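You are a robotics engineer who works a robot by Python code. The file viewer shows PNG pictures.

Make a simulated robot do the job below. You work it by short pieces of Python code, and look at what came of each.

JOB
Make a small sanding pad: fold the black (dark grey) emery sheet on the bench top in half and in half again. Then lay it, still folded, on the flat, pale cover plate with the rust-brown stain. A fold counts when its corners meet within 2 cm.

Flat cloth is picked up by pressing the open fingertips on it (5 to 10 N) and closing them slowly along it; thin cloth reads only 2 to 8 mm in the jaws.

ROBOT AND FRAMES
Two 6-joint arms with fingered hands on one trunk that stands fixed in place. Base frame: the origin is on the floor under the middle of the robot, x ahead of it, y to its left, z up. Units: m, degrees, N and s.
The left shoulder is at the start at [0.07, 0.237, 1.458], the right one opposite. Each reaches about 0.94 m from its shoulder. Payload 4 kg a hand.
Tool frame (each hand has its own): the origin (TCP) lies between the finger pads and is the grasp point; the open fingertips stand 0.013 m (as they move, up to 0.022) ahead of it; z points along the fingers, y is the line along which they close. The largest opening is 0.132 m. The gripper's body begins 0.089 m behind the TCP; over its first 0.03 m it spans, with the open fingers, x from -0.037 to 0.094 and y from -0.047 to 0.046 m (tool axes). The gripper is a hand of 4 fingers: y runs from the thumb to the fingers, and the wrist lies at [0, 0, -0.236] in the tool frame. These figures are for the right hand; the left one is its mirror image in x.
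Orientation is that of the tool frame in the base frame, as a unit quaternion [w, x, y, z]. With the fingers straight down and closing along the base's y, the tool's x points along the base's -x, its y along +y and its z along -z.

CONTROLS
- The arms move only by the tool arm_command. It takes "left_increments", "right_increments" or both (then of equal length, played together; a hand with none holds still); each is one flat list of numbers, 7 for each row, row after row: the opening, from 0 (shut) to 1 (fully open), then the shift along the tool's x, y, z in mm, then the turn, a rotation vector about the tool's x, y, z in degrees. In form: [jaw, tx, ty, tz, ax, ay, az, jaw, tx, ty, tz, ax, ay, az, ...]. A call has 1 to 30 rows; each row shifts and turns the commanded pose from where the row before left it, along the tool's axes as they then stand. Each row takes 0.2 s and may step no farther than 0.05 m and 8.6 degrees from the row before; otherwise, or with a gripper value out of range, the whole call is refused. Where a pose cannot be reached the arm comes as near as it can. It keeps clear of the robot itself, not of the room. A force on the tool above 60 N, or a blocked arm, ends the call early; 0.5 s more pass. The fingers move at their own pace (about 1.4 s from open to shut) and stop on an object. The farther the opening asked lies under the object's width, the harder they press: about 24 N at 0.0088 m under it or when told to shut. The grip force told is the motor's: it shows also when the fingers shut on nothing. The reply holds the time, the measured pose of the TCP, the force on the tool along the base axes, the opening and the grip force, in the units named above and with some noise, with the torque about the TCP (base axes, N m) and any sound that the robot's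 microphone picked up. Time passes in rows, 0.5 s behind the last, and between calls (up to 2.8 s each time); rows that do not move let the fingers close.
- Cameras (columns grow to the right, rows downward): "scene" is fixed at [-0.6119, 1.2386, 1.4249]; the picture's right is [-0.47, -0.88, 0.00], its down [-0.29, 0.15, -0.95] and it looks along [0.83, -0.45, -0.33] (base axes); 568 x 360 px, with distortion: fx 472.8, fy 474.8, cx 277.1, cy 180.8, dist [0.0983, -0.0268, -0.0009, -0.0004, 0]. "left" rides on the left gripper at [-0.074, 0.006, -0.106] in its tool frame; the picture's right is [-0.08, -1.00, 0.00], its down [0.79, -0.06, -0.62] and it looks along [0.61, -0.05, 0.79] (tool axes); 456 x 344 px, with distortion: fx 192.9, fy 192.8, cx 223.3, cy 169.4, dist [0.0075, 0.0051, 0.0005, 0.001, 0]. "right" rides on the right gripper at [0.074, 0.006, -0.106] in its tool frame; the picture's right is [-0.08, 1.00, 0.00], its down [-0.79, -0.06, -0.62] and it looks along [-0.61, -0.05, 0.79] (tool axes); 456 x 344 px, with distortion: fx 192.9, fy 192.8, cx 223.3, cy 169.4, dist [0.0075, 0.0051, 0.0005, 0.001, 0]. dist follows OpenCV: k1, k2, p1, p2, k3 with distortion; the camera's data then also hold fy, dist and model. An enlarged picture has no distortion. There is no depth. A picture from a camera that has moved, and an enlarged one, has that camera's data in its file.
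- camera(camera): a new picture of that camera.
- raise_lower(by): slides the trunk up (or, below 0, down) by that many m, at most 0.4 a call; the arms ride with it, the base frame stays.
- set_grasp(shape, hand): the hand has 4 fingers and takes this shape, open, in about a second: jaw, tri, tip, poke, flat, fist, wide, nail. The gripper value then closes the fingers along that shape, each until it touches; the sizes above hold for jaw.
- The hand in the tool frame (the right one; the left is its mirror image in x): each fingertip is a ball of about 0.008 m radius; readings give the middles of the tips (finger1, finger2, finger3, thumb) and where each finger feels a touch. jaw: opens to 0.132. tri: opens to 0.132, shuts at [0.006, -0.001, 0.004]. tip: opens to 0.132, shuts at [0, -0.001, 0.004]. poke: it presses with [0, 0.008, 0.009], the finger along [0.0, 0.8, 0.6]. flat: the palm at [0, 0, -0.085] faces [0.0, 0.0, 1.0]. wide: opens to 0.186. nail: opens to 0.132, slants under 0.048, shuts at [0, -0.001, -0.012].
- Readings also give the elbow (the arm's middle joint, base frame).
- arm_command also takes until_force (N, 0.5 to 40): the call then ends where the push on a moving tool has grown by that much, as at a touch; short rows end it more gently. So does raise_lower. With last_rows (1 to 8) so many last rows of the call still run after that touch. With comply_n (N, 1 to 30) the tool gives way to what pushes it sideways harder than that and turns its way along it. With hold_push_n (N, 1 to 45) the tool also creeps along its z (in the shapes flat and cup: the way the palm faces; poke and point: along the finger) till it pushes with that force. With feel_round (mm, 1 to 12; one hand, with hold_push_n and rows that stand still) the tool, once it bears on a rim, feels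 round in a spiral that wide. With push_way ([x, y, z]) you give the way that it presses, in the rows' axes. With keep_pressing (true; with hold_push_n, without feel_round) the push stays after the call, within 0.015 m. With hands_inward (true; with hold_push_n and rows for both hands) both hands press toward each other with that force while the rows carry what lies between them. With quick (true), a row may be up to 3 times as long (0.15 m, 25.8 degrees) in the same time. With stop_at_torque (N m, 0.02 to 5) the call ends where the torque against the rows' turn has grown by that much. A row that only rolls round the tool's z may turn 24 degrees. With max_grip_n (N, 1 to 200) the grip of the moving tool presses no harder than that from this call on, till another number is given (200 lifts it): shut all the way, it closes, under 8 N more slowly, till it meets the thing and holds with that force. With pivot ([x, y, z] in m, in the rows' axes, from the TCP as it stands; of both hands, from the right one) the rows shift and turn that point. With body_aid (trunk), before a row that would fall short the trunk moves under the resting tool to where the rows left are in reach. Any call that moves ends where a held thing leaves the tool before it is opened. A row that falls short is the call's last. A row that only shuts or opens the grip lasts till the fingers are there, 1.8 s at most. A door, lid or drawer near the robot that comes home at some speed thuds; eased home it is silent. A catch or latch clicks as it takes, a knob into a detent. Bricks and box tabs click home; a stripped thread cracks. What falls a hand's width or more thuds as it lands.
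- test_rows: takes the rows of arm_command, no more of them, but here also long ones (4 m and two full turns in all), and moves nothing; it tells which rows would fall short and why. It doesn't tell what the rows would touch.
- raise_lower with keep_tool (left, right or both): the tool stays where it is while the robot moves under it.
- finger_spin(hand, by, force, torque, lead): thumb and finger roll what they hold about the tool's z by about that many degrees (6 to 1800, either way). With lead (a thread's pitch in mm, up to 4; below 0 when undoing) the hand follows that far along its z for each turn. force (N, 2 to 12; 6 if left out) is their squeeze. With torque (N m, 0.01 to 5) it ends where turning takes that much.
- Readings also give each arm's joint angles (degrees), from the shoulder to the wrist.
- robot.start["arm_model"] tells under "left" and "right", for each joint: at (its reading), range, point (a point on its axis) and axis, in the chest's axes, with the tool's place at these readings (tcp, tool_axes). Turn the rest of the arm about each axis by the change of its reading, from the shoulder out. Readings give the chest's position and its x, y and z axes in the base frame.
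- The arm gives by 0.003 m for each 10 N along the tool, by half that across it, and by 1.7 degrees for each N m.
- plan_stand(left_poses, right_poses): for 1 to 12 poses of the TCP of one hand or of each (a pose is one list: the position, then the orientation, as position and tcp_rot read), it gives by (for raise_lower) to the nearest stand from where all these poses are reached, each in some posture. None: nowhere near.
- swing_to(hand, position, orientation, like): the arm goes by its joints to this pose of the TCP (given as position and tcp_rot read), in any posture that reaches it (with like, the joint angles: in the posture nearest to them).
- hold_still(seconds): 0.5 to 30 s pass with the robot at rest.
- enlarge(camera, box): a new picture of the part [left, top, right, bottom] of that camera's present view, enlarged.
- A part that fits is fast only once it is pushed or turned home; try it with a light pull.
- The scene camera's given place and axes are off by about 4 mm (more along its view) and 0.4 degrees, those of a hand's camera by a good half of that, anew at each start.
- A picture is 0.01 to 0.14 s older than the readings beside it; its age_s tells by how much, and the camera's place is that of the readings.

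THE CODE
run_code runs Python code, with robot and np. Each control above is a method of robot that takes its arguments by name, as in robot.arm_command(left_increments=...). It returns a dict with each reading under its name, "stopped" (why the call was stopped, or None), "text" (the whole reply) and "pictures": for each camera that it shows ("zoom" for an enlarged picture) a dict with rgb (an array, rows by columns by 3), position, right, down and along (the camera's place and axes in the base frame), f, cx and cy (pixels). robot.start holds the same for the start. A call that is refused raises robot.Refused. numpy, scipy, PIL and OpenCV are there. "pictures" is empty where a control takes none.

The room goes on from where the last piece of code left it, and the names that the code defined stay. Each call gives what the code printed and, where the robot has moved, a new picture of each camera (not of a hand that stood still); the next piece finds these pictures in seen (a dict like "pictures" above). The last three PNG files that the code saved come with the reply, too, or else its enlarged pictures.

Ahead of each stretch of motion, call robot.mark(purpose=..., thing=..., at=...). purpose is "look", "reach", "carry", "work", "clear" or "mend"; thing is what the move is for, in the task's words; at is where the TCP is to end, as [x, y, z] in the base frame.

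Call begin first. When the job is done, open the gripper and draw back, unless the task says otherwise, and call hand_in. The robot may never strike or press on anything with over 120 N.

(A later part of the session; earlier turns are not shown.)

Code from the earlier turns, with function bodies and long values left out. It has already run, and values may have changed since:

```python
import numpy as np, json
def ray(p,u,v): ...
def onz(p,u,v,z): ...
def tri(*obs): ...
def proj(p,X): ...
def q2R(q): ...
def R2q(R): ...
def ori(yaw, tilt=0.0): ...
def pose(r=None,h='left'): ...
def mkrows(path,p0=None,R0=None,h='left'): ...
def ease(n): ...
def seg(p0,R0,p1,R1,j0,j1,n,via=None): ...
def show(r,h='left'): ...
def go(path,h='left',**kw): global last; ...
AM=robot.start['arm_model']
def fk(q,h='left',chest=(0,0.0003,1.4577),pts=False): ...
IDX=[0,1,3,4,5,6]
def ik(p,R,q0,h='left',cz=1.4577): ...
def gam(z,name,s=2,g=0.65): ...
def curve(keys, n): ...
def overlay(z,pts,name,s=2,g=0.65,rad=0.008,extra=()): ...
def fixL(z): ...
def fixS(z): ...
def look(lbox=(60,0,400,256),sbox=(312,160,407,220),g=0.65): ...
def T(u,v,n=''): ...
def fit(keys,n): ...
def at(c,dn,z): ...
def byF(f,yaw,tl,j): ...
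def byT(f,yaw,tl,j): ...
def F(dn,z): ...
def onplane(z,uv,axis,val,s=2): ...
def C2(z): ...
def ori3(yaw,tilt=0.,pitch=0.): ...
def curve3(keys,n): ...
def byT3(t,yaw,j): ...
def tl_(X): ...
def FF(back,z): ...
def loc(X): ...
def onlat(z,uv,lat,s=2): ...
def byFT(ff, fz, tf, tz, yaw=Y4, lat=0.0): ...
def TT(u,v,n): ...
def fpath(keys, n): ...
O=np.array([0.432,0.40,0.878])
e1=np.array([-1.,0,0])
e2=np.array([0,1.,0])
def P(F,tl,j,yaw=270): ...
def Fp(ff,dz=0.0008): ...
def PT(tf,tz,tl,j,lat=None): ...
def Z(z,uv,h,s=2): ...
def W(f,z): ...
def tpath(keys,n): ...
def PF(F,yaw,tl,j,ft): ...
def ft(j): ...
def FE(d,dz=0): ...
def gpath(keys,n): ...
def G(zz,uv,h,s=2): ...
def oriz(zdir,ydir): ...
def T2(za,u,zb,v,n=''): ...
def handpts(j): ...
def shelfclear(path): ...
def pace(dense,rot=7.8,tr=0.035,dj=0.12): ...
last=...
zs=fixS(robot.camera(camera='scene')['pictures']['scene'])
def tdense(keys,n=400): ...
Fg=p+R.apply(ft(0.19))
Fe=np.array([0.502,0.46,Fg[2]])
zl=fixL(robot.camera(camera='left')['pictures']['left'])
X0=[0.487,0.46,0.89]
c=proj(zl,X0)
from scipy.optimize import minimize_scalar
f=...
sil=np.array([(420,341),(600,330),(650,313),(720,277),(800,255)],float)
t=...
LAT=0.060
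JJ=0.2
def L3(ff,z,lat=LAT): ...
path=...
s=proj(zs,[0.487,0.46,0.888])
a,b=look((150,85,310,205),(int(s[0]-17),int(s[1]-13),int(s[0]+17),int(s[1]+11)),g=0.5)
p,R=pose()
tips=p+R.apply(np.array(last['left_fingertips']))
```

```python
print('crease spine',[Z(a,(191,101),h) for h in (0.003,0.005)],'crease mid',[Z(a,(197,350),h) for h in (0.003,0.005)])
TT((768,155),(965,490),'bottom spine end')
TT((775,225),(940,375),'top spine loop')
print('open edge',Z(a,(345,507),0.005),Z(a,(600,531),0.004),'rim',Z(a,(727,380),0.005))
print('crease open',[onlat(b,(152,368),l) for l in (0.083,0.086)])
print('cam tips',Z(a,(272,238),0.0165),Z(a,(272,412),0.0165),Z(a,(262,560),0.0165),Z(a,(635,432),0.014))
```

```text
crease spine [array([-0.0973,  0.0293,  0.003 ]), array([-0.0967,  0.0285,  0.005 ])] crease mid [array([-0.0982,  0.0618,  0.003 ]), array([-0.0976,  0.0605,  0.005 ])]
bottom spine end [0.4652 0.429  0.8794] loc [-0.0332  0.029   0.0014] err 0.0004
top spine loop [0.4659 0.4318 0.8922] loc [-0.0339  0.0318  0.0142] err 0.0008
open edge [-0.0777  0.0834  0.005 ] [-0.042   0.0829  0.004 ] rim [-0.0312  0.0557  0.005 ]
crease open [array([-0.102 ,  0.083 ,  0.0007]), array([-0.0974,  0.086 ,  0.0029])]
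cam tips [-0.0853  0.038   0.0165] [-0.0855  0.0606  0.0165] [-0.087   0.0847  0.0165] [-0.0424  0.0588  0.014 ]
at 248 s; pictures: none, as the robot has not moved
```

```python
p,R=pose();Fh=p+R.apply(ft(JJ));print(loc(Fh))
yF=Fh[1];zF=0.878+0.0116
d0=(0.429-Fh[0])*1000
def gd(keys,n=500,yaw=270):
    from scipy.interpolate import PchipInterpolator
    K=np.array([list(k[0])+[k[1]] for k in keys],float)
    d=np.linalg.norm(np.diff(K[:,:3],axis=0),axis=1)+0.0007*np.abs(np.diff(K[:,3]))
    t=np.r_[0,np.cumsum(d)]/d.sum();f=PchipInterpolator(t,K,axis=0)
    return [PF(v[:3],yaw,v[3],JJ,ft(JJ)) for v in f(np.arange(1,n+1)/n)]
path=[PF((Fh+FE(d0))/2,270,-2,JJ,ft(JJ)),PF(FE(d0),270,2.5,JJ,ft(JJ))]
dn=gd([(FE(d0),2.5),(FE(-48),2.5),(FE(-24),-3),(FE(-13),-18),(FE(-9.5,0.0004),-44)])
def pace2(dense,start,**kw):
    global pose
    keep=pose;pose=lambda *a_,**k_:(start[0],start[1])
    try: return pace(dense,**kw)
    finally: pose=keep
path+=pace2(dn,path[-1],rot=6.5,tr=0.016)
m=np.array(mkrows(path)).reshape(-1,7);print(len(path),np.linalg.norm(m[:,4:],axis=1).max())
print(robot.test_rows(left_increments=mkrows(path))['text'])
robot.mark(purpose='mend',thing='emery sheet (bend the layers together over the edge)',at=[float(x) for x in path[-1][0]])
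r=go(path)
s=proj(zs,[0.425,0.46,0.868])
a,b=look((160,85,310,205),(int(s[0]-20),int(s[1]-14),int(s[0]+20),int(s[1]+14)),g=0.5)
p,R=pose();tips=p+R.apply(np.array(last['left_fingertips']));print([loc(t) for t in tips])
```

```text
[-0.0831  0.0596  0.017 ]
14 6.1353423856893645
every row is in reach
left fingertips at the last pose, as now bent (base frame): [[0.44, 0.438, 0.887], [0.44, 0.461, 0.887], [0.44, 0.484, 0.887], [0.408, 0.461, 0.858]]
t 251.3 stopped None pos [0.4227 0.4604 0.878 ] F [0.3, 0.8, 5.7] T [-0.02, -0.13, 0.0] open 0.0267 grip 0.0
 z axis [ 0.6949 -0.0053 -0.719 ] y axis [ 0.719  -0.0055  0.695 ] joints [-31.6, 42.3, 0.0, 99.3, 27.1, -22.0, 15.7]
 tips tool [[-0.0226, 0.0207, 0.0053], [0.0001, 0.0207, 0.0048], [0.0231, 0.0195, 0.0048], [0.0002, -0.0229, 0.0038]]
 tips base [[0.4411, 0.4377, 0.8886], [0.4409, 0.4604, 0.8889], [0.4402, 0.4834, 0.8881], [0.4089, 0.4607, 0.8594]]
[array([-0.0091,  0.0377,  0.0106]), array([-0.0089,  0.0604,  0.0109]), array([-0.0082,  0.0834,  0.0101]), array([ 0.0231,  0.0607, -0.0186])]
at 251 s; pictures: scene, left, a.png, b.png
```

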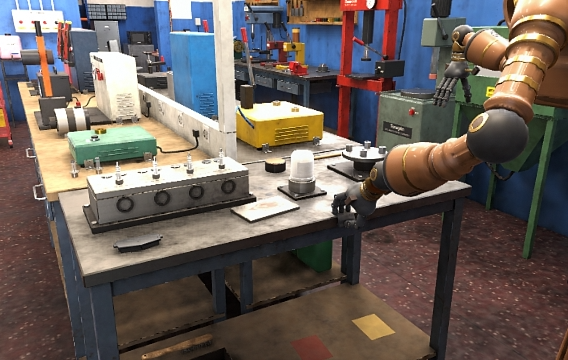

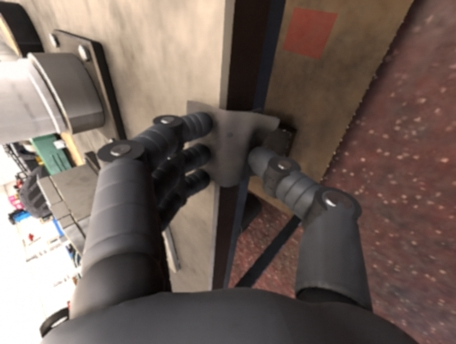

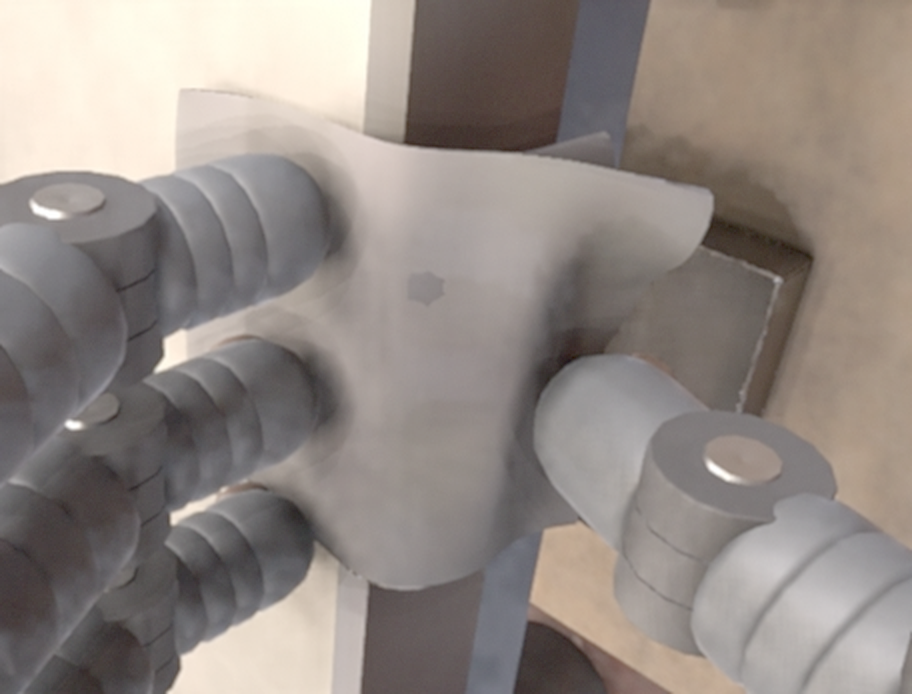

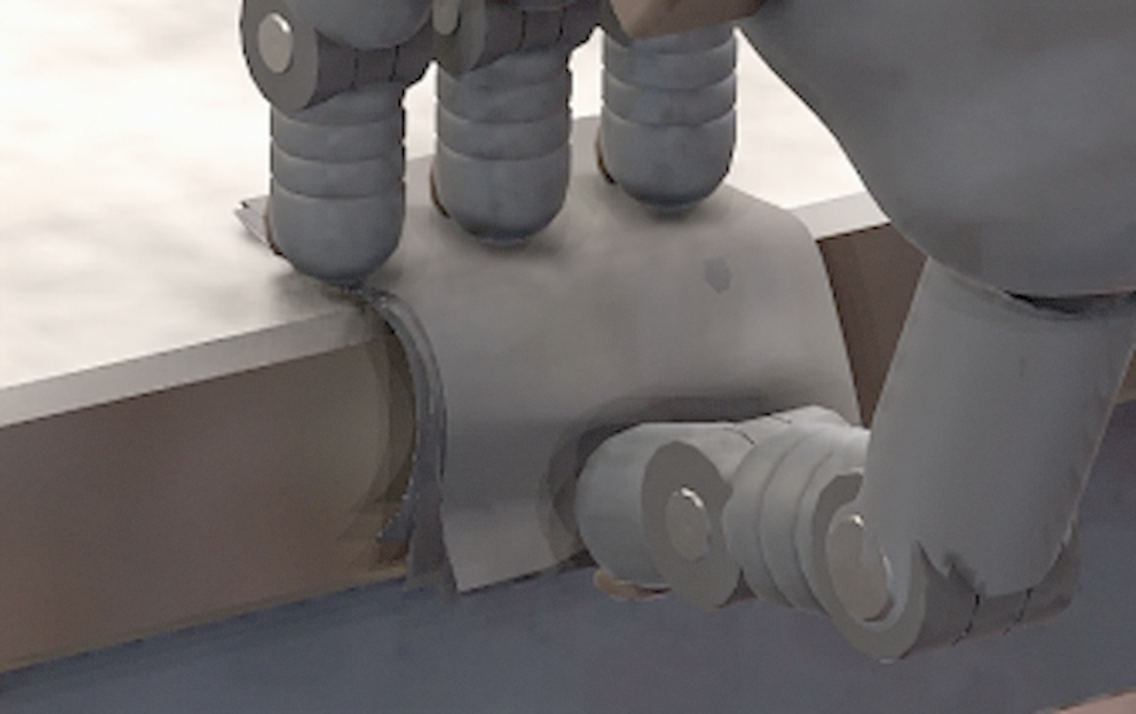

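```python
p,R=pose();fa=np.array([0,0.0205,0.0049]);ta=np.array([0,-0.0229,0.0038])
Fh=p+R.apply(fa);print(loc(Fh),(0.429-Fh[0])*1000)
yF=Fh[1];zF=Fh[2]
def gd2(keys,n=500,yaw=270):
    from scipy.interpolate import PchipInterpolator
    K=np.array([list(k[0])+[k[1]] for k in keys],float)
    d=np.linalg.norm(np.diff(K[:,:3],axis=0),axis=1)+0.0007*np.abs(np.diff(K[:,3]))
    t=np.r_[0,np.cumsum(d)]/d.sum();f=PchipInterpolator(t,K,axis=0)
    return [PF(v[:3],yaw,v[3],JJ,fa) for v in f(np.arange(1,n+1)/n)]
p1=[PF(FE(-10.5),270,-49,JJ,fa),PF(FE(-9.2),270,-53.5,JJ,fa),PF(FE(-9),270,-55,JJ,fa)]
p2=pace2(gd2([(FE(-9),-55),(FE(-17),-44),(FE(-22.5),-34),(FE(-27),-22.5),(FE(-30),-11),(FE(-40),3.5),(FE(-64),7)]),p1[-1],rot=5.5,tr=0.009)
path=p1+p2;q=last['left_joint angles']
for e in path:
    q,err=ik(e[0],e[1],q,cz=last['chest position'][2]);th=loc(e[0]+e[1].apply(ta));print(q.round(0),round(err,3),'finger',round(loc(e[0]+e[1].apply(fa))[0]*1000-3,1),'thumb',round(th[0]*1000-3,1),round(th[2]*1000,1))
print(robot.test_rows(left_increments=mkrows(path))['text'])
```

```text
[-0.0088  0.0603  0.0107] -11.845243417598128
[-33.  40.   0.  97.  22. -15.  19.] 0.0 finger -10.5 thumb 18.8 -21.3
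[-33.  39.   0.  95.  16.  -8.  23.] 0.0 finger -9.2 thumb 17.5 -23.5
[-33.  38.   0.  94.  12.  -6.  26.] 0.0 finger -9.0 thumb 16.8 -24.2
[-33.  39.   0.  96.  19. -11.  20.] 0.0 finger -11.4 thumb 16.2 -22.8
[-31.  41.   0.  98.  25. -19.  17.] 0.0 finger -15.1 thumb 15.3 -20.2
[-30.  42.   0. 100.  29. -27.  15.] 0.0 finger -18.5 thumb 14.7 -17.3
[-27.  43.   0. 101.  32. -35.  13.] 0.0 finger -21.4 thumb 14.2 -14.1
[-25.  44.   0. 101.  35. -43.  11.] 0.0 finger -23.8 thumb 13.9 -10.8
[-21.  43.   0. 101.  37. -51.   9.] 0.0 finger -25.8 thumb 13.7 -7.3
[-17.  42.   0. 100.  38. -59.   7.] 0.0 finger -27.5 thumb 13.5 -3.6
[-13.  41.   0.  98.  38. -67.   6.] 0.0 finger -28.7 thumb 13.4 0.1
[ -9.  39.   0.  96.  38. -75.   4.] 0.0 finger -30.3 thumb 12.6 4.1
[ -4.  37.   0.  93.  37. -83.   2.] 0.0 finger -32.6 thumb 10.7 8.0
[  1.  34.   0.  89.  34. -90.  -1.] 0.0 finger -35.9 thumb 7.5 11.9
[  5.  32.   0.  84.  32. -95.  -3.] 0.0 finger -42.6 thumb 0.6 15.1
[  8.  30.   0.  81.  30. -97.  -4.] 0.0 finger -50.9 thumb -7.9 16.4
[ 11.  29.   0.  79.  28. -98.  -6.] 0.0 finger -59.4 thumb -16.5 17.0
[ 12.  29.   0.  78.  28. -98.  -6.] 0.0 finger -64.0 thumb -21.1 17.1
every row is in reach
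left fingertips at the last pose, as now bent (base frame): [[0.491, 0.438, 0.887], [0.492, 0.461, 0.887], [0.491, 0.484, 0.887], [0.449, 0.461, 0.893]]
at 251 s; pictures: scene
```

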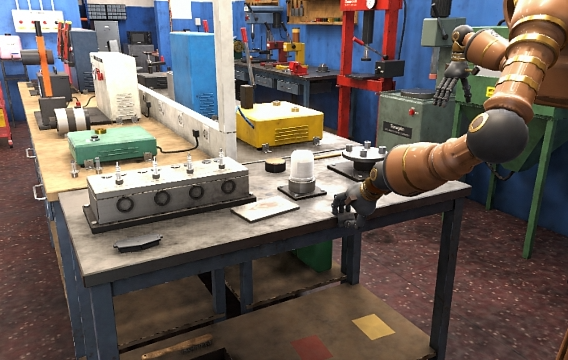

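```python
robot.mark(purpose='mend',thing='emery sheet (bend the layers together over the edge)',at=[float(x) for x in path[8][0]])
rest=path[9:]
r=go(path[:9])
s=proj(zs,[0.43,0.46,0.876])
a,b=look((160,85,310,205),(int(s[0]-20),int(s[1]-14),int(s[0]+20),int(s[1]+14)),g=0.5)
p,R=pose();tips=p+R.apply(np.array(last['left_fingertips']));print([loc(t) for t in tips])
```

```text
t 253.5 stopped None pos [0.4319 0.4602 0.8861] F [-1.3, 0.2, 7.5] T [0.02, -0.17, -0.02] open 0.0269 grip 0.0
 z axis [ 0.4462 -0.0021 -0.8949] y axis [0.8949 0.0034 0.4462] joints [-21.9, 43.5, 0.0, 100.6, 37.1, -49.7, 9.6]
 tips tool [[-0.0231, 0.0201, 0.004], [0.0001, 0.0207, 0.0048], [0.0232, 0.0212, 0.0045], [0.0002, -0.0229, 0.0038]]
 tips base [[0.4517, 0.4372, 0.8916], [0.4526, 0.4604, 0.891], [0.4528, 0.4835, 0.8915], [0.4131, 0.4603, 0.8725]]
[array([-0.0197,  0.0372,  0.0136]), array([-0.0206,  0.0604,  0.013 ]), array([-0.0208,  0.0835,  0.0135]), array([ 0.0189,  0.0603, -0.0055])]
at 253 s; pictures: scene, left, a.png, b.png
```

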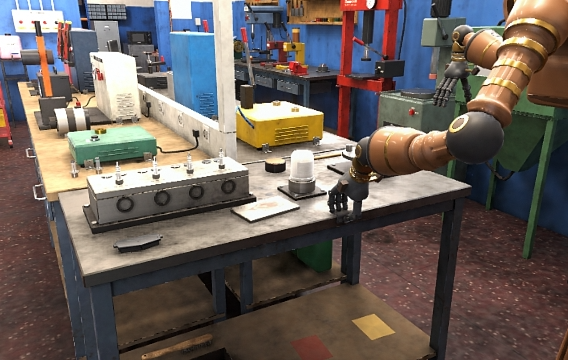

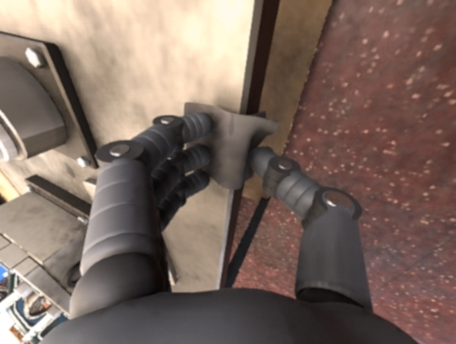

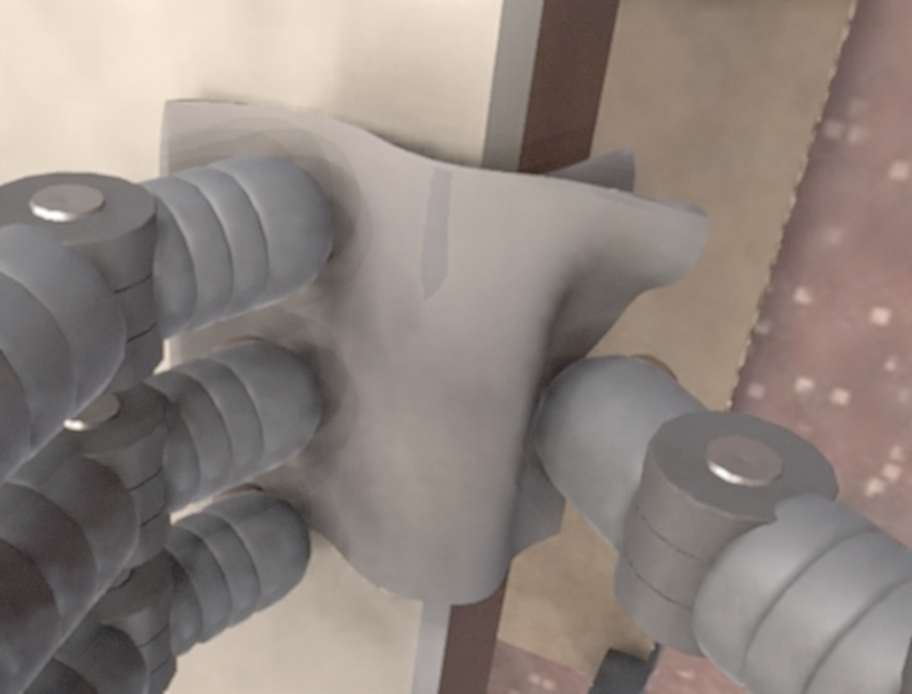

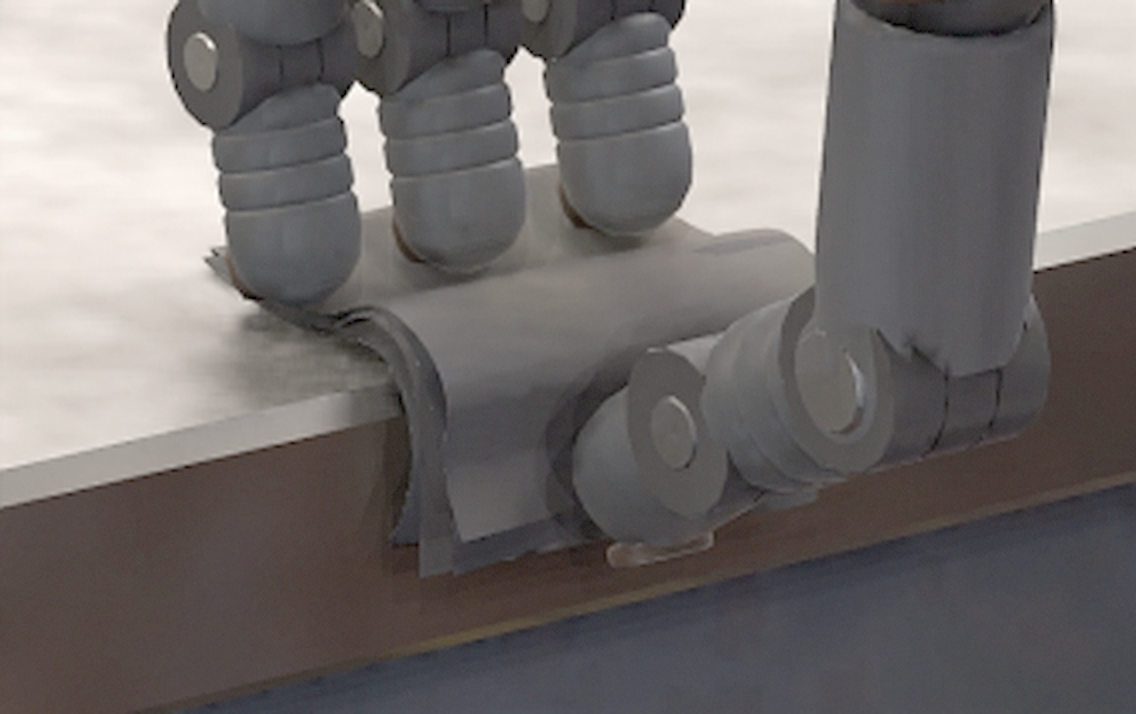

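```python
p,R=pose();off=p-path[8][0];print(off)
off=np.array([0.0,0,off[2]-0.0003])
pth=[(e[0]+off,e[1],e[2]) for e in rest]
e=pth[-1]
pth+=[(e[0]+np.array([0.004,0,0]),e[1],JJ)]
pth+=[(e[0]+np.array([dx,0,dz]),ori(270,tl),JJ) for dx,dz,tl in ((0.004,0.005,8),(0.004,0.014,7),(0.004,0.028,5),(0.004,0.042,3),(0.004,0.048,2))]
robot.mark(purpose='mend',thing='emery sheet (back onto the bench, let go)',at=[float(x) for x in pth[-1][0]])
r=go(pth)
zl=fixL(robot.camera(camera='left')['pictures']['left']);X0=[0.479,0.457,0.888];c=proj(zl,X0);s=proj(zs,X0)
a,b=look((int(c[0]-60),int(c[1]-48),int(c[0]+60),int(c[1]+48)),(int(s[0]-17),int(s[1]-13),int(s[0]+17),int(s[1]+11)),g=0.5)
```

```text
[-0.0024 -0.0001  0.0019]
t 256.9 stopped None pos [0.4783 0.4606 0.9405] F [-1.0, -0.9, -0.4] T [-0.01, -0.02, 0.03] open 0.0262 grip 0.0
 z axis [-0.0467  0.0014 -0.9989] y axis [ 0.9989  0.     -0.0467] joints [9.1, 33.5, 0.0, 87.2, 33.2, -99.4, -1.6]
 tips tool [[-0.0225, 0.022, 0.006], [-0.0004, 0.0217, 0.0057], [0.0232, 0.0219, 0.0067], [0.0002, -0.0229, 0.0038]]
 tips base [[0.5, 0.4381, 0.9334], [0.4997, 0.4602, 0.9338], [0.4999, 0.4838, 0.9328], [0.4552, 0.4608, 0.9378]]
at 257 s; pictures: scene, left, a.png, b.png
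```

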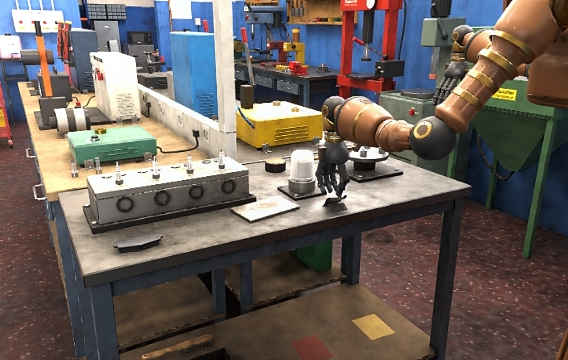

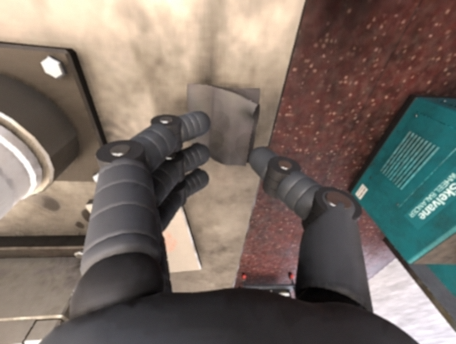

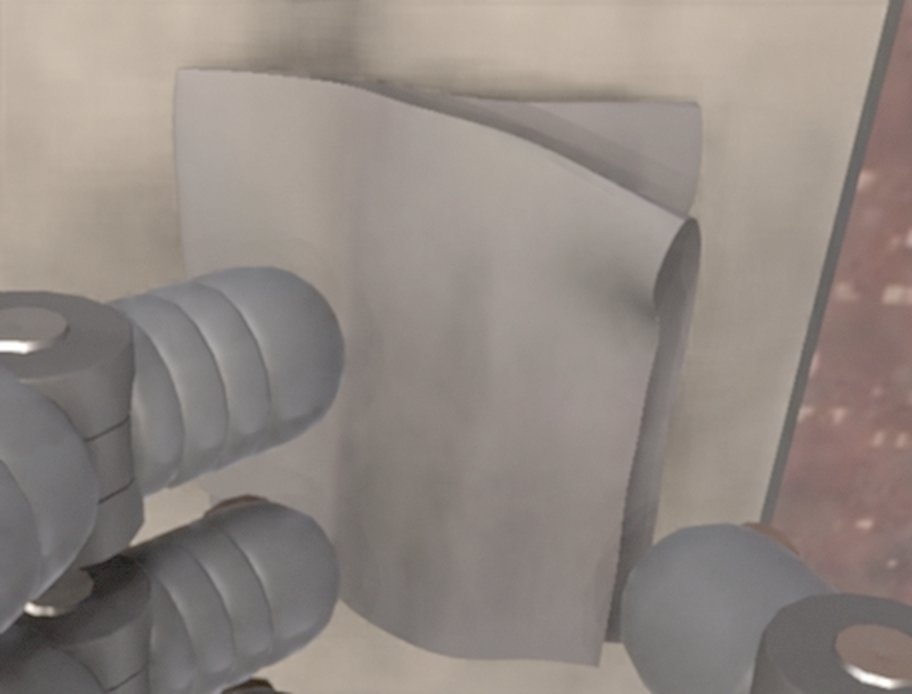

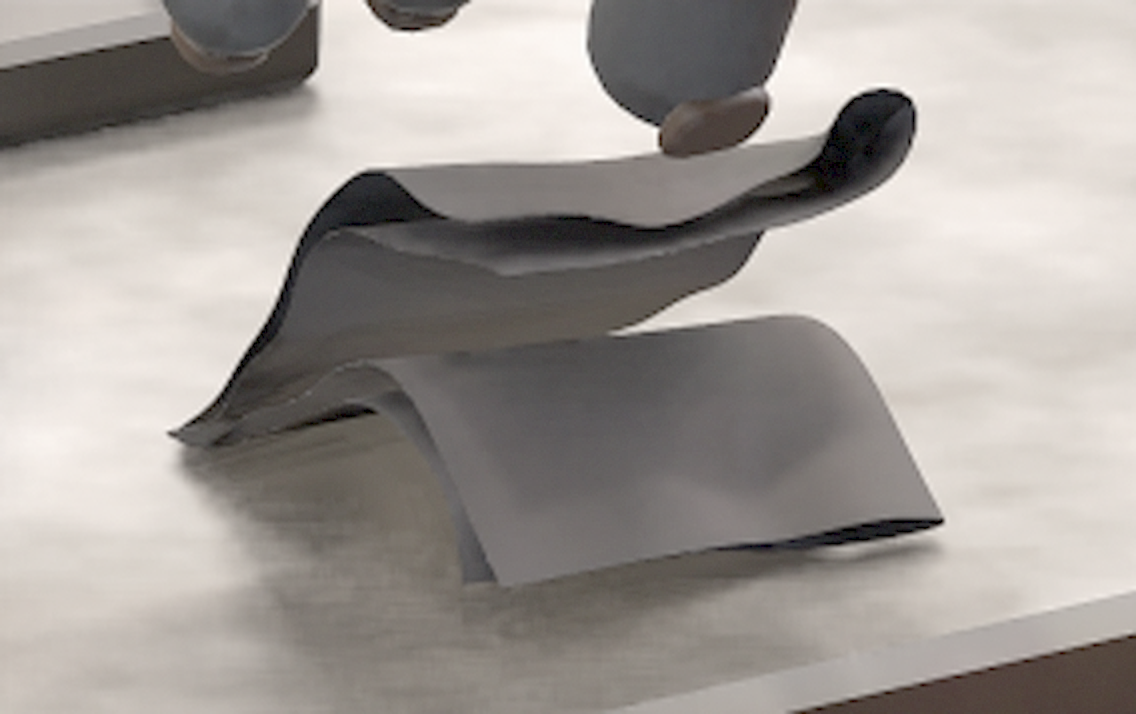

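```python
TT((597,665),(440,217),'TL corner')
TT((622,643),(503,274),'TR corner?')
TT((698,104),(943,520),'bottom spine end')
TT((692,220),(912,115),'top spine loop')
TT((205,492),(168,433),'crease open?')
print('crease spine',Z(a,(177,70),0.003),'BR corner',Z(b,(500,587),0.001),'BL corner',Z(b,(463,581),0.001))
prof=dict(TL=[(168,433),(215,403),(250,345),(278,300),(298,243),(325,200),(365,172),(385,172),(440,217)],
TR=[(172,436),(215,420),(265,350),(290,290),(308,245),(345,227),(420,250),(503,274)],
BR=[(172,438),(215,440),(280,405),(330,372),(365,362),(400,385),(440,455),(500,587)],
BL=[(172,440),(200,447),(270,432),(345,405),(375,410),(420,450),(460,530),(463,581)])
for k,pts in prof.items():
    Q=np.array([onlat(b,uv,0.0845) for uv in pts])[:,[0,2]]*1000
    d=np.diff(Q,axis=0);s=np.r_[0,np.cumsum(np.linalg.norm(d,axis=1))];ang=np.degrees(np.arctan2(d[:,1],d[:,0]))
    print(k,[(int(s[i]),int(s[i+1]),int(ang[i])) for i in range(len(ang))],Q[0].round(0),Q[-1].round(0),Q[:,1].max().round())
print('top spine',[onlat(a,uv,0.030).tolist() for uv in ((177,70),(260,72),(350,87),(450,115),(550,150),(680,220))])
```

```text
TL corner [0.4643 0.4826 0.9184] loc [-0.0323  0.0826  0.0404] err 0.0022
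TR corner? [0.4598 0.4803 0.9144] loc [-0.0278  0.0803  0.0364] err 0.0001
bottom spine end [0.4541 0.429  0.8802] loc [-0.0221  0.029   0.0022] err 0.0002
top spine loop [0.463  0.4285 0.9208] loc [-0.031   0.0285  0.0428] err 0.0005
crease open? [0.5116 0.4838 0.8792] loc [-0.0796  0.0838  0.0012] err 0.0009
crease spine [-0.0806  0.0289  0.003 ] BR corner [-0.0313  0.0768  0.001 ] BL corner [-0.0343  0.0792  0.001 ]
TL [(0, 10, 36), (10, 20, 55), (20, 28, 53), (28, 36, 66), (36, 44, 54), (44, 53, 38), (53, 56, 17), (56, 66, -8)] [-80.   2.] [-33.  41.] 43.0
TR [(0, 8, 30), (8, 22, 51), (22, 31, 63), (31, 38, 63), (38, 45, 32), (45, 59, 9), (59, 73, 9)] [-79.   2.] [-22.  39.] 39.0
BR [(0, 8, 18), (8, 22, 34), (22, 33, 37), (33, 39, 27), (39, 46, -1), (46, 55, -33), (55, 70, -42)] [-79.   1.] [-20.   6.] 22.0
BL [(0, 5, 11), (5, 19, 26), (19, 34, 30), (34, 39, 14), (39, 47, -9), (47, 57, -38), (57, 62, -81)] [-79.   1.] [-27.   5.] 17.0
top spine [[-0.081, 0.03, -0.0013], [-0.0718, 0.03, -0.0029], [-0.0615, 0.03, 0.0007], [-0.0506, 0.03, 0.0089], [-0.0407, 0.03, 0.0189], [-0.0305, 0.03, 0.0376]]
at 257 s; pictures: none, as the robot has not moved
```

```python
def silpt(uv,sil,lo=0.1,hi=0.24):
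    sil=np.array(sil,float);o,d=ray(a,(uv[0]+.5)/2-.5,(uv[1]+.5)/2-.5)
    f=lambda t:(lambda q:abs(np.interp(q[0],sil[:,0],sil[:,1])-q[1]))(2*(proj(b,o+t*d)+.5)-.5)
    ts=np.linspace(lo,hi,561);t=ts[np.argmin([f(x) for x in ts])];return loc(o+t*d)
for uv in ((615,560),(632,450),(650,370),(655,310)): print('TL rim',silpt(uv,[(440,217),(520,221),(590,216),(660,226),(720,205),(810,168)]))
for uv in ((655,530),(670,420),(690,320)): print('TR rim',silpt(uv,[(503,274),(600,266),(680,250),(760,232),(850,200)]))
zp=fixS(robot.enlarge(camera='scene',box=[225,185,325,235])['pictures']['zoom']);gam(zp,'c.png',g=0.9)
zq=fixL(robot.enlarge(camera='left',box=[140,180,240,290])['pictures']['zoom']);gam(zq,'a.png',g=0.9)
```

```text
TL rim [-0.031   0.0672  0.0389]
TL rim [-0.0309  0.0545  0.0372]
TL rim [-0.031   0.0447  0.0389]
TL rim [-0.0316  0.0384  0.0388]
TR rim [-0.0263  0.065   0.0358]
TR rim [-0.0271  0.0517  0.0356]
TR rim [-0.0274  0.0401  0.0367]
at 257 s; pictures: c.png, a.png
```

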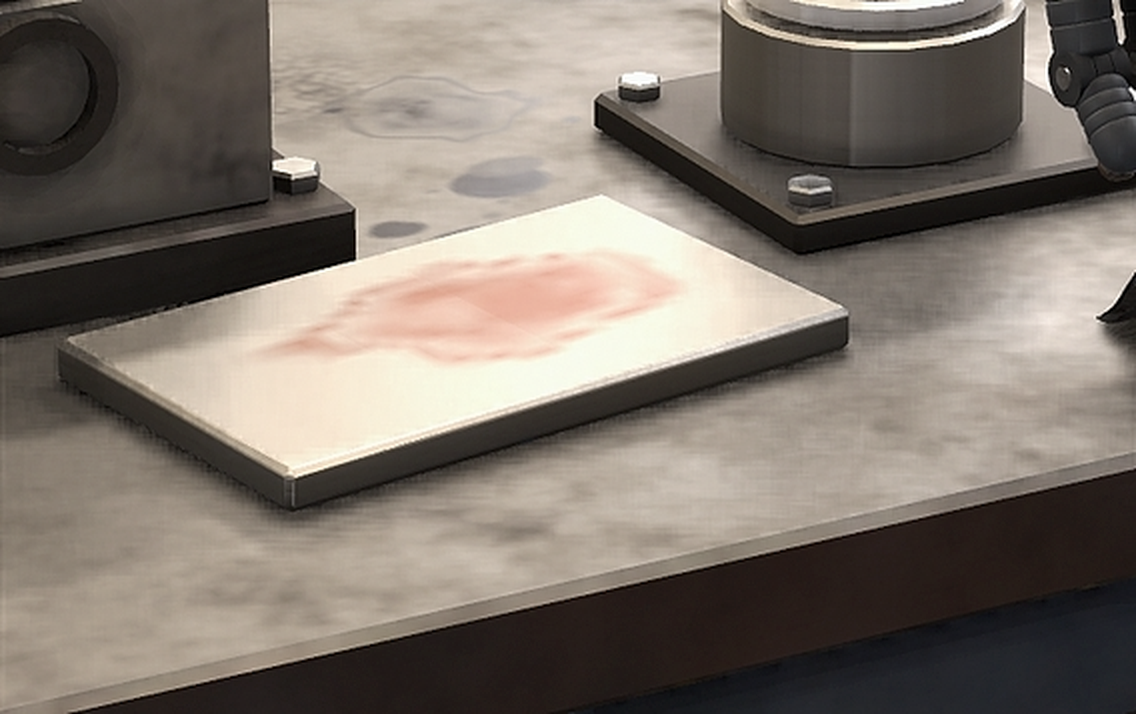

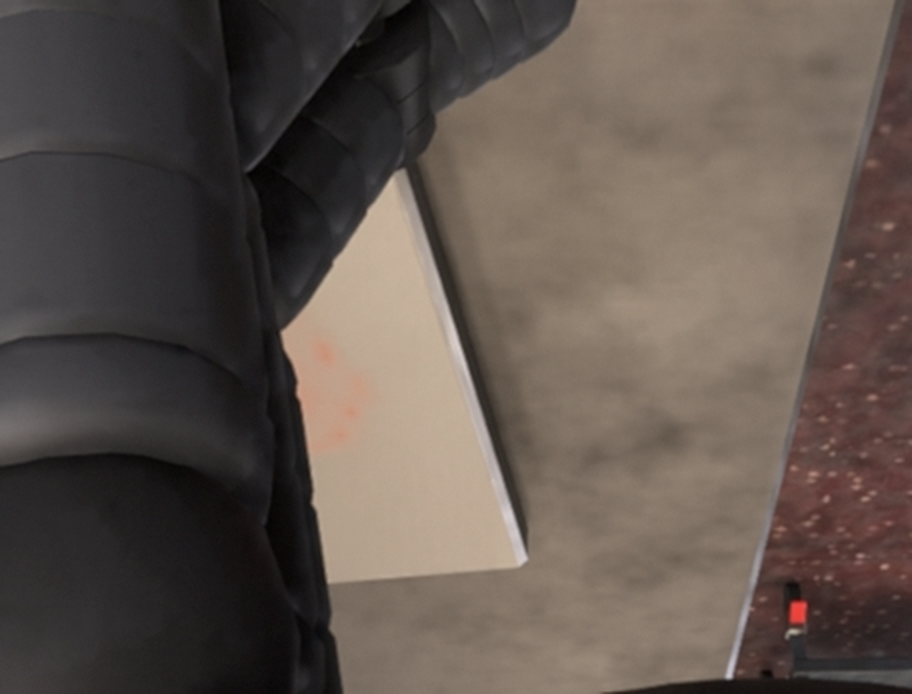

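```python
import inspect
r=robot.camera(camera='scene'); s=r['pictures']['scene']
r2=robot.camera(camera='left'); l=r2['pictures']['left']
from PIL import Image
Image.fromarray(s['rgb']).resize((1136,720),Image.LANCZOS).save('s.png')
Image.fromarray(l['rgb']).resize((912,688),Image.LANCZOS).save('l.png')
print(r2['text'])
```

```text
taken
at 257 s; pictures: s.png, l.png
```

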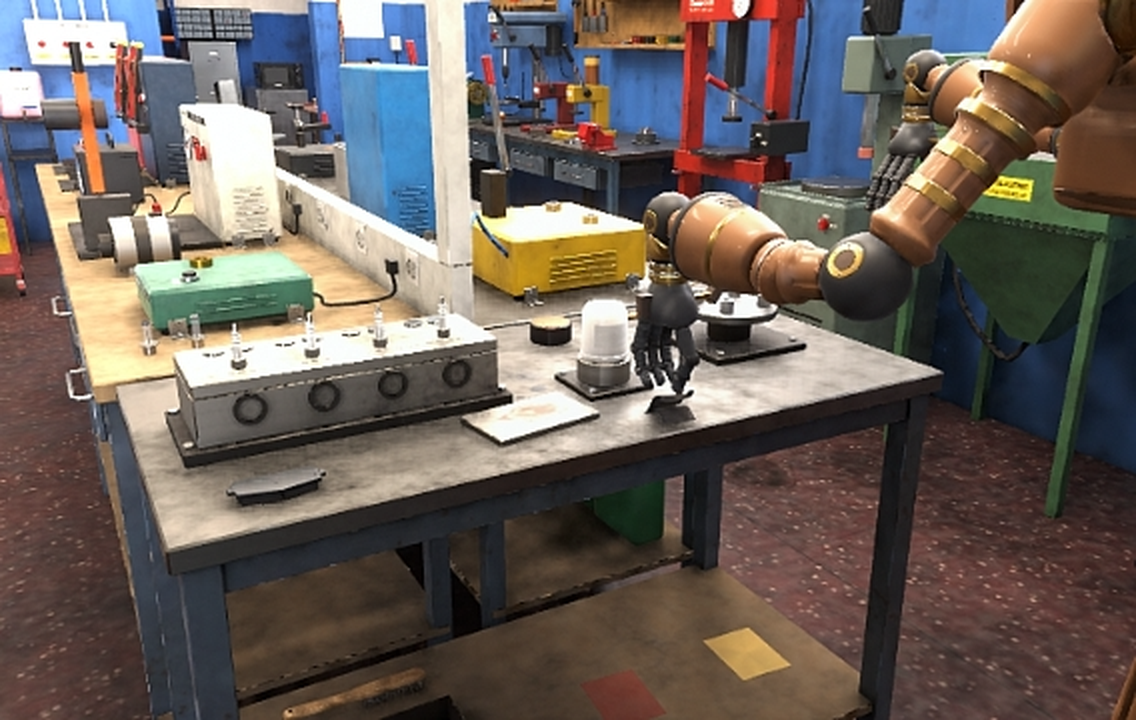

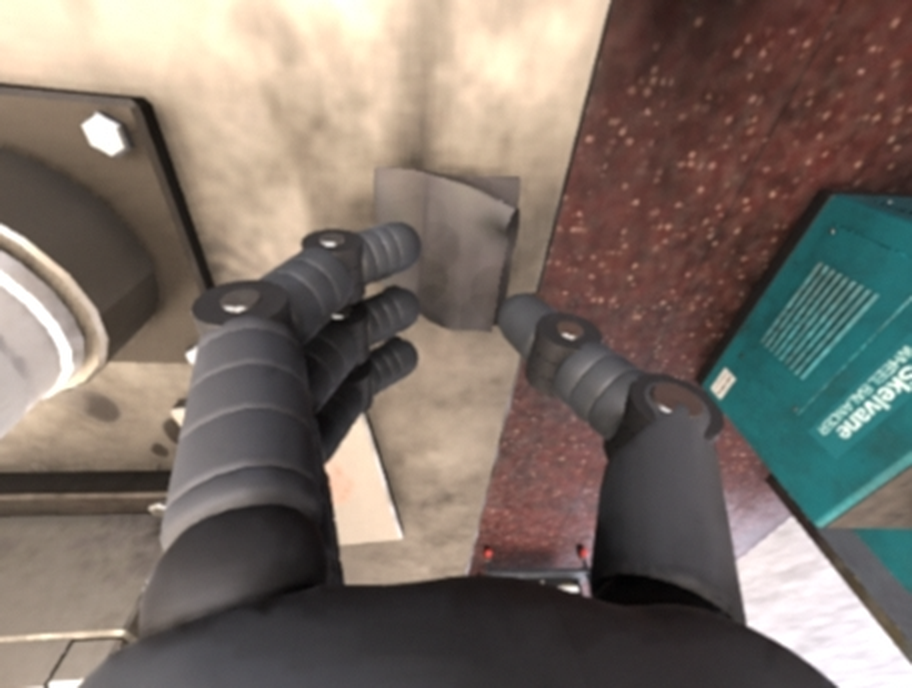

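```python
a,b=look((160,60,300,180),(312,182,360,212))
print(pose())
print(a['rgb'].shape,b['rgb'].shape)
```

```text
(array([0.4783, 0.4606, 0.9405]), Rotation.from_matrix(array([[ 0.    ,  0.9989, -0.0467],
                            [ 1.    ,  0.    ,  0.0014],
                            [ 0.0014, -0.0467, -0.9989]])))
(347, 456, 3) (357, 568, 3)
at 257 s; pictures: a.png, b.png
```

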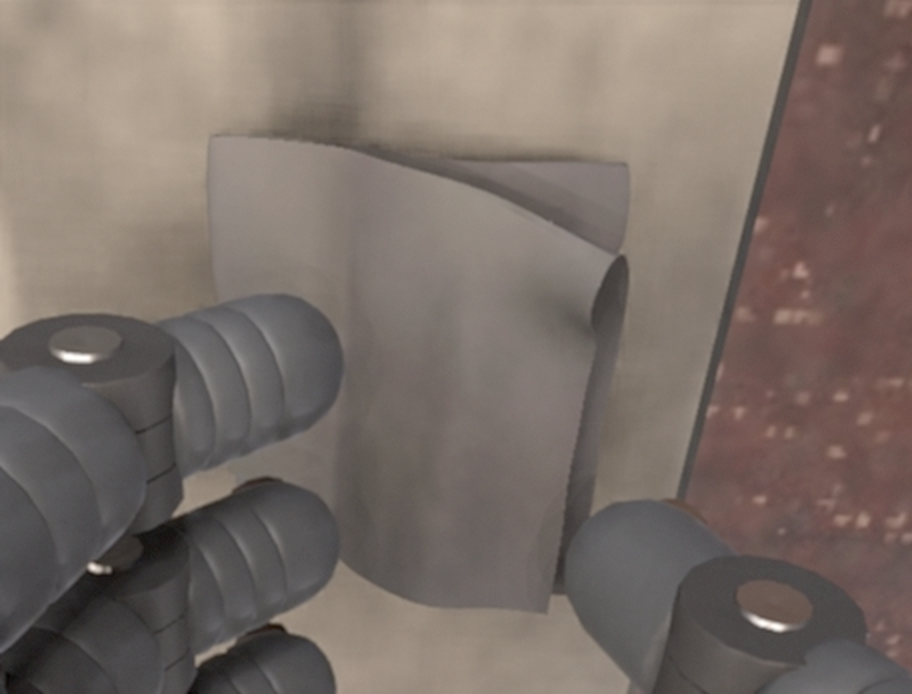

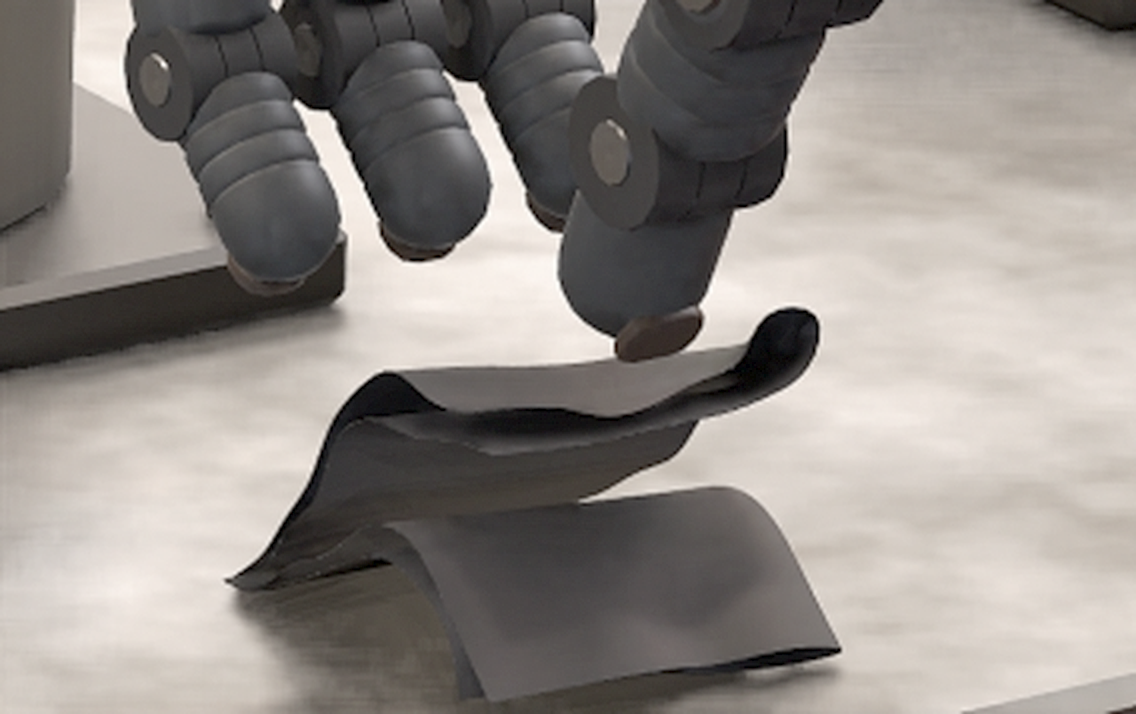

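```python
import time
im=Image.open('b.png').crop((200,340,560,714)).resize((1080,1122),Image.BICUBIC)
arr=np.array(im).astype(float)/255
Image.fromarray((np.clip(arr*1.6,0,1)**0.8*255).astype('uint8')).save('c.png')
```

```text
at 257 s; pictures: c.png
```

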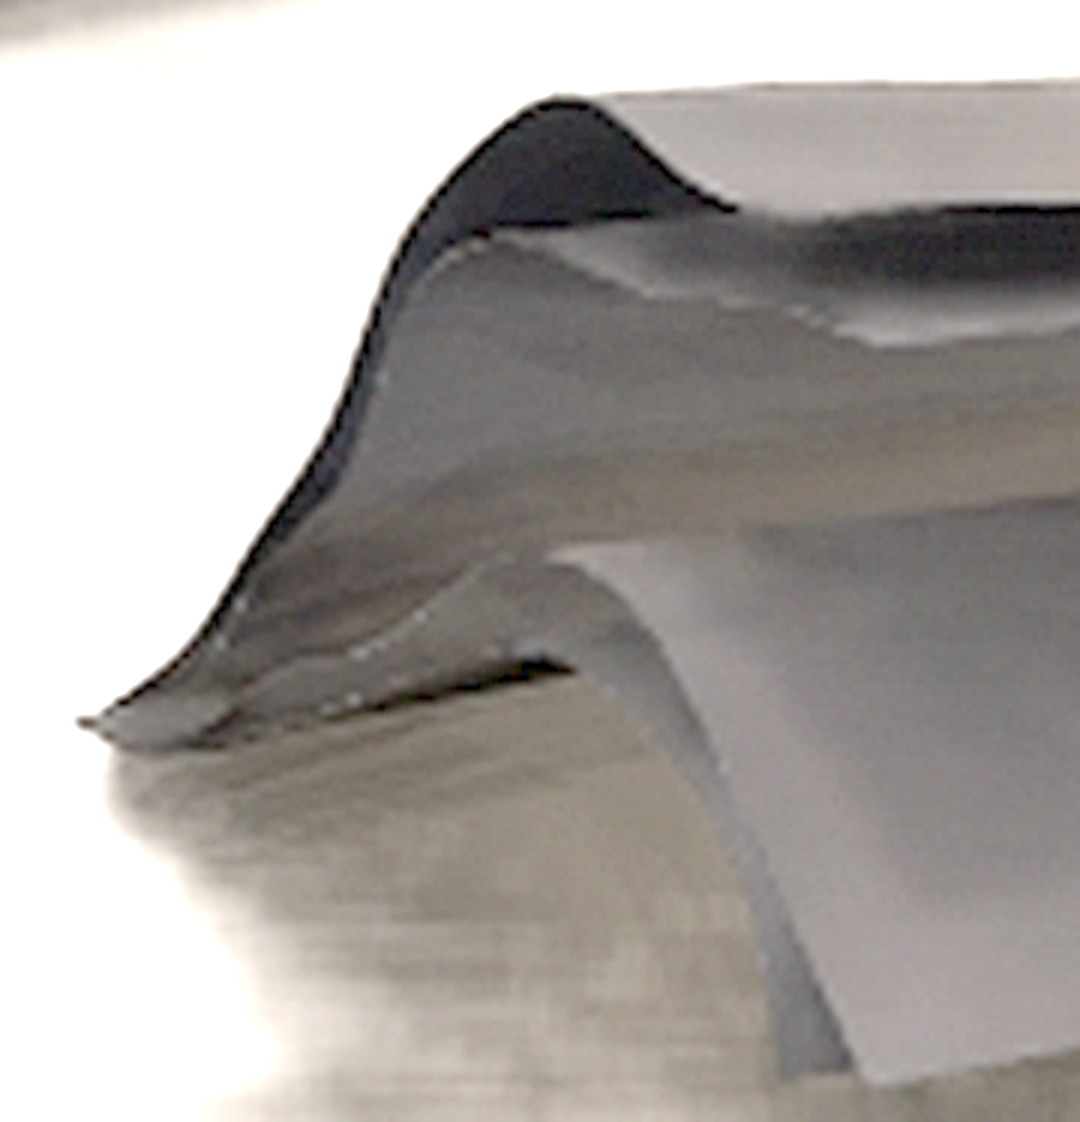

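```python
c2b=lambda p:(200+p[0]/3,340+p[1]/3)
E={'BO':[(85,720),(150,752),(230,740),(330,705),(430,665),(510,645),(570,665),(680,760),(750,920),(780,1078)],
'BI':[(230,700),(300,665),(360,650),(430,610),(500,560),(560,560),(640,610),(710,750),(790,930),(865,1085)],
'TO':[(85,720),(190,650),(240,570),(330,430),(400,250),(480,140),(560,95),(620,130),(735,208)],
'TI':[(220,640),(270,560),(330,490),(375,380),(420,280),(500,232),(640,295),(790,310),(870,345)]}
for lat in (0.084,):
  for k,v in E.items():
    P=np.array([onlat(b,c2b(p),lat) for p in v])[:,[0,2]]*1000
    d=np.diff(P,axis=0)
    print(k,lat,P.round(0).tolist(),'len',np.cumsum(np.linalg.norm(d,axis=1)).round(0),'ang',np.degrees(np.arctan2(d[:,1],d[:,0])).round(0))
TT((546,611),c2b((735,208)),'TO corner')
TT((567,593),c2b((870,345)),'TI corner')
print('bench pts', Z(b,c2b((865,1085)),0.001),Z(b,c2b((780,1078)),0.001),Z(b,(840,652),0.001),Z(a,(626,163),0.001),Z(a,(212,136),0.003),Z(b,(228,580),0.003))
p,R=pose();print('tips',(p+R.apply(np.array(last['left_fingertips']))).round(4))
for dl in (0.009,0.011,0.013):
    print(dl,onlat(a,(775,605),0.0606-dl),onlat(b,(610,150),0.0606+dl))
print('nail',onlat(b,(617,352),0.0606),onlat(b,(700,315),0.0606),'thumb',loc(p+R.apply(np.array(last['left_fingertips']))[3]))
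```

```text
BO 0.084 [[-80.0, 2.0], [-75.0, 2.0], [-69.0, 5.0], [-62.0, 9.0], [-54.0, 14.0], [-48.0, 16.0], [-44.0, 17.0], [-36.0, 16.0], [-30.0, 11.0], [-28.0, 4.0]] len [ 5. 12. 20. 29. 35. 40. 48. 56. 63.] ang [  4.  24.  30.  31.  27.   9.  -9. -43. -67.]
BI 0.084 [[-69.0, 7.0], [-64.0, 10.0], [-59.0, 12.0], [-54.0, 16.0], [-49.0, 20.0], [-45.0, 22.0], [-39.0, 21.0], [-33.0, 17.0], [-27.0, 11.0], [-21.0, 6.0]] len [ 6. 11. 18. 24. 29. 35. 42. 50. 58.] ang [ 34.  26.  36.  39.  20.  -2. -38. -43. -40.]
TO 0.084 [[-80.0, 2.0], [-72.0, 8.0], [-69.0, 13.0], [-62.0, 21.0], [-58.0, 31.0], [-52.0, 38.0], [-46.0, 42.0], [-42.0, 42.0], [-33.0, 41.0]] len [10. 16. 27. 38. 47. 54. 58. 67.] ang [38. 54. 54. 64. 51. 34.  0. -4.]
TI 0.084 [[-70.0, 9.0], [-66.0, 14.0], [-62.0, 19.0], [-59.0, 25.0], [-56.0, 30.0], [-50.0, 34.0], [-40.0, 35.0], [-29.0, 38.0], [-23.0, 39.0]] len [ 6. 13. 19. 26. 33. 43. 54. 60.] ang [54. 48. 63. 62. 35.  4. 16.  5.]
TO corner [0.4643 0.4822 0.9184] loc [-0.0323  0.0822  0.0404] err 0.0021
TI corner [0.4598 0.4803 0.9143] loc [-0.0278  0.0803  0.0363] err 0.0004
bench pts [-0.032   0.0764  0.001 ] [-0.0343  0.0792  0.001 ] [-0.0245  0.0277  0.001 ] [-0.0218  0.029   0.001 ] [-0.0803  0.0288  0.003 ] [-0.0775  0.0858  0.003 ]
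tips [[0.5    0.4381 0.9334]
 [0.4997 0.4602 0.9338]
 [0.4999 0.4838 0.9328]
 [0.4552 0.4608 0.9378]]
0.009 [-0.0165  0.0516  0.0763] [-0.0208  0.0696  0.0772]
0.011 [-0.0179  0.0496  0.0791] [-0.018   0.0716  0.0785]
0.013 [-0.0193  0.0476  0.0818] [-0.0153  0.0736  0.0797]
nail [-0.0299  0.0606  0.046 ] [-0.0129  0.0606  0.0566] thumb [-0.0232  0.0608  0.0598]
at 257 s; pictures: none, as the robot has not moved
```

```python
import linecache
print(AM['left']['range'],IDX)
def best(p,R,cz=1.455):
    out=[]
    for q0 in ([9,33,0,87,33,-99,-2],[9,33,0,87,33,-60,160],[9,33,0,87,33,-60,-160],[20,30,0,90,-140,60,0],[20,30,0,90,150,60,0],[0,30,0,100,90,-60,-160],[0,30,0,100,-30,-60,160]):
        q,e=ik(np.array(p),R,q0,cz=cz)
        if e<1 and not any(np.abs(q-o).max()<3 for o in out): out.append(q)
    return [o.round(0).tolist() for o in out]
for nm,p_,yw,tl in (('pinch fingers-in',(0.473,0.457,0.912),90,50),('wall fingers-in',(0.515,0.64,0.905),99.7,45),('wall fingers-in 30',(0.515,0.64,0.905),99.7,30),('pinch thumb-in',(0.473,0.457,0.912),270,-50),('wall thumb-in',(0.515,0.64,0.905),279.7,-45)):
    print(nm,best(p_,ori(yw,tl)))
print(G(zp,(292,511),0.878),G(zp,(848,343),0.878),G(zp,(292,478),0.889),G(zp,(848,314),0.889))
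print(G(zq,(405,170),0.889),G(zq,(527,560),0.889),G(zq,(405,170),0.878),G(zq,(527,560),0.878))
gam(zp,'a.png',g=1.0);gam(zq,'b.png',g=1.0)
```

```text
[[-66.0, 170.0], [-23.0, 147.0], [0.0, 0.0], [2.0, 144.0], [-164.0, 164.0], [-115.0, 115.0], [-172.0, 172.0]] [0, 1, 3, 4, 5, 6]
pinch fingers-in [[-26.0, 41.0, 0.0, 99.0, 25.0, -21.0, -163.0], [-26.0, 41.0, 0.0, 99.0, -155.0, 21.0, 17.0]]
wall fingers-in [[-10.0, 49.0, 0.0, 71.0, 63.0, -23.0, 167.0], [-10.0, 49.0, 0.0, 71.0, -117.0, 23.0, -13.0]]
wall fingers-in 30 [[-2.0, 49.0, 0.0, 69.0, 56.0, -45.0, 171.0], [-2.0, 49.0, 0.0, 69.0, -124.0, 45.0, -9.0]]
pinch thumb-in [[-26.0, 41.0, 0.0, 99.0, 25.0, -21.0, 17.0]]
wall thumb-in [[-10.0, 49.0, 0.0, 71.0, 63.0, -23.0, -13.0]]
[0.503 0.728 0.878] [0.532 0.551 0.878] [0.498 0.73  0.889] [0.526 0.554 0.889]
[0.523 0.567 0.889] [0.499 0.725 0.889] [0.525 0.58  0.878] [0.499 0.749 0.878]
at 257 s; pictures: a.png, b.png
```

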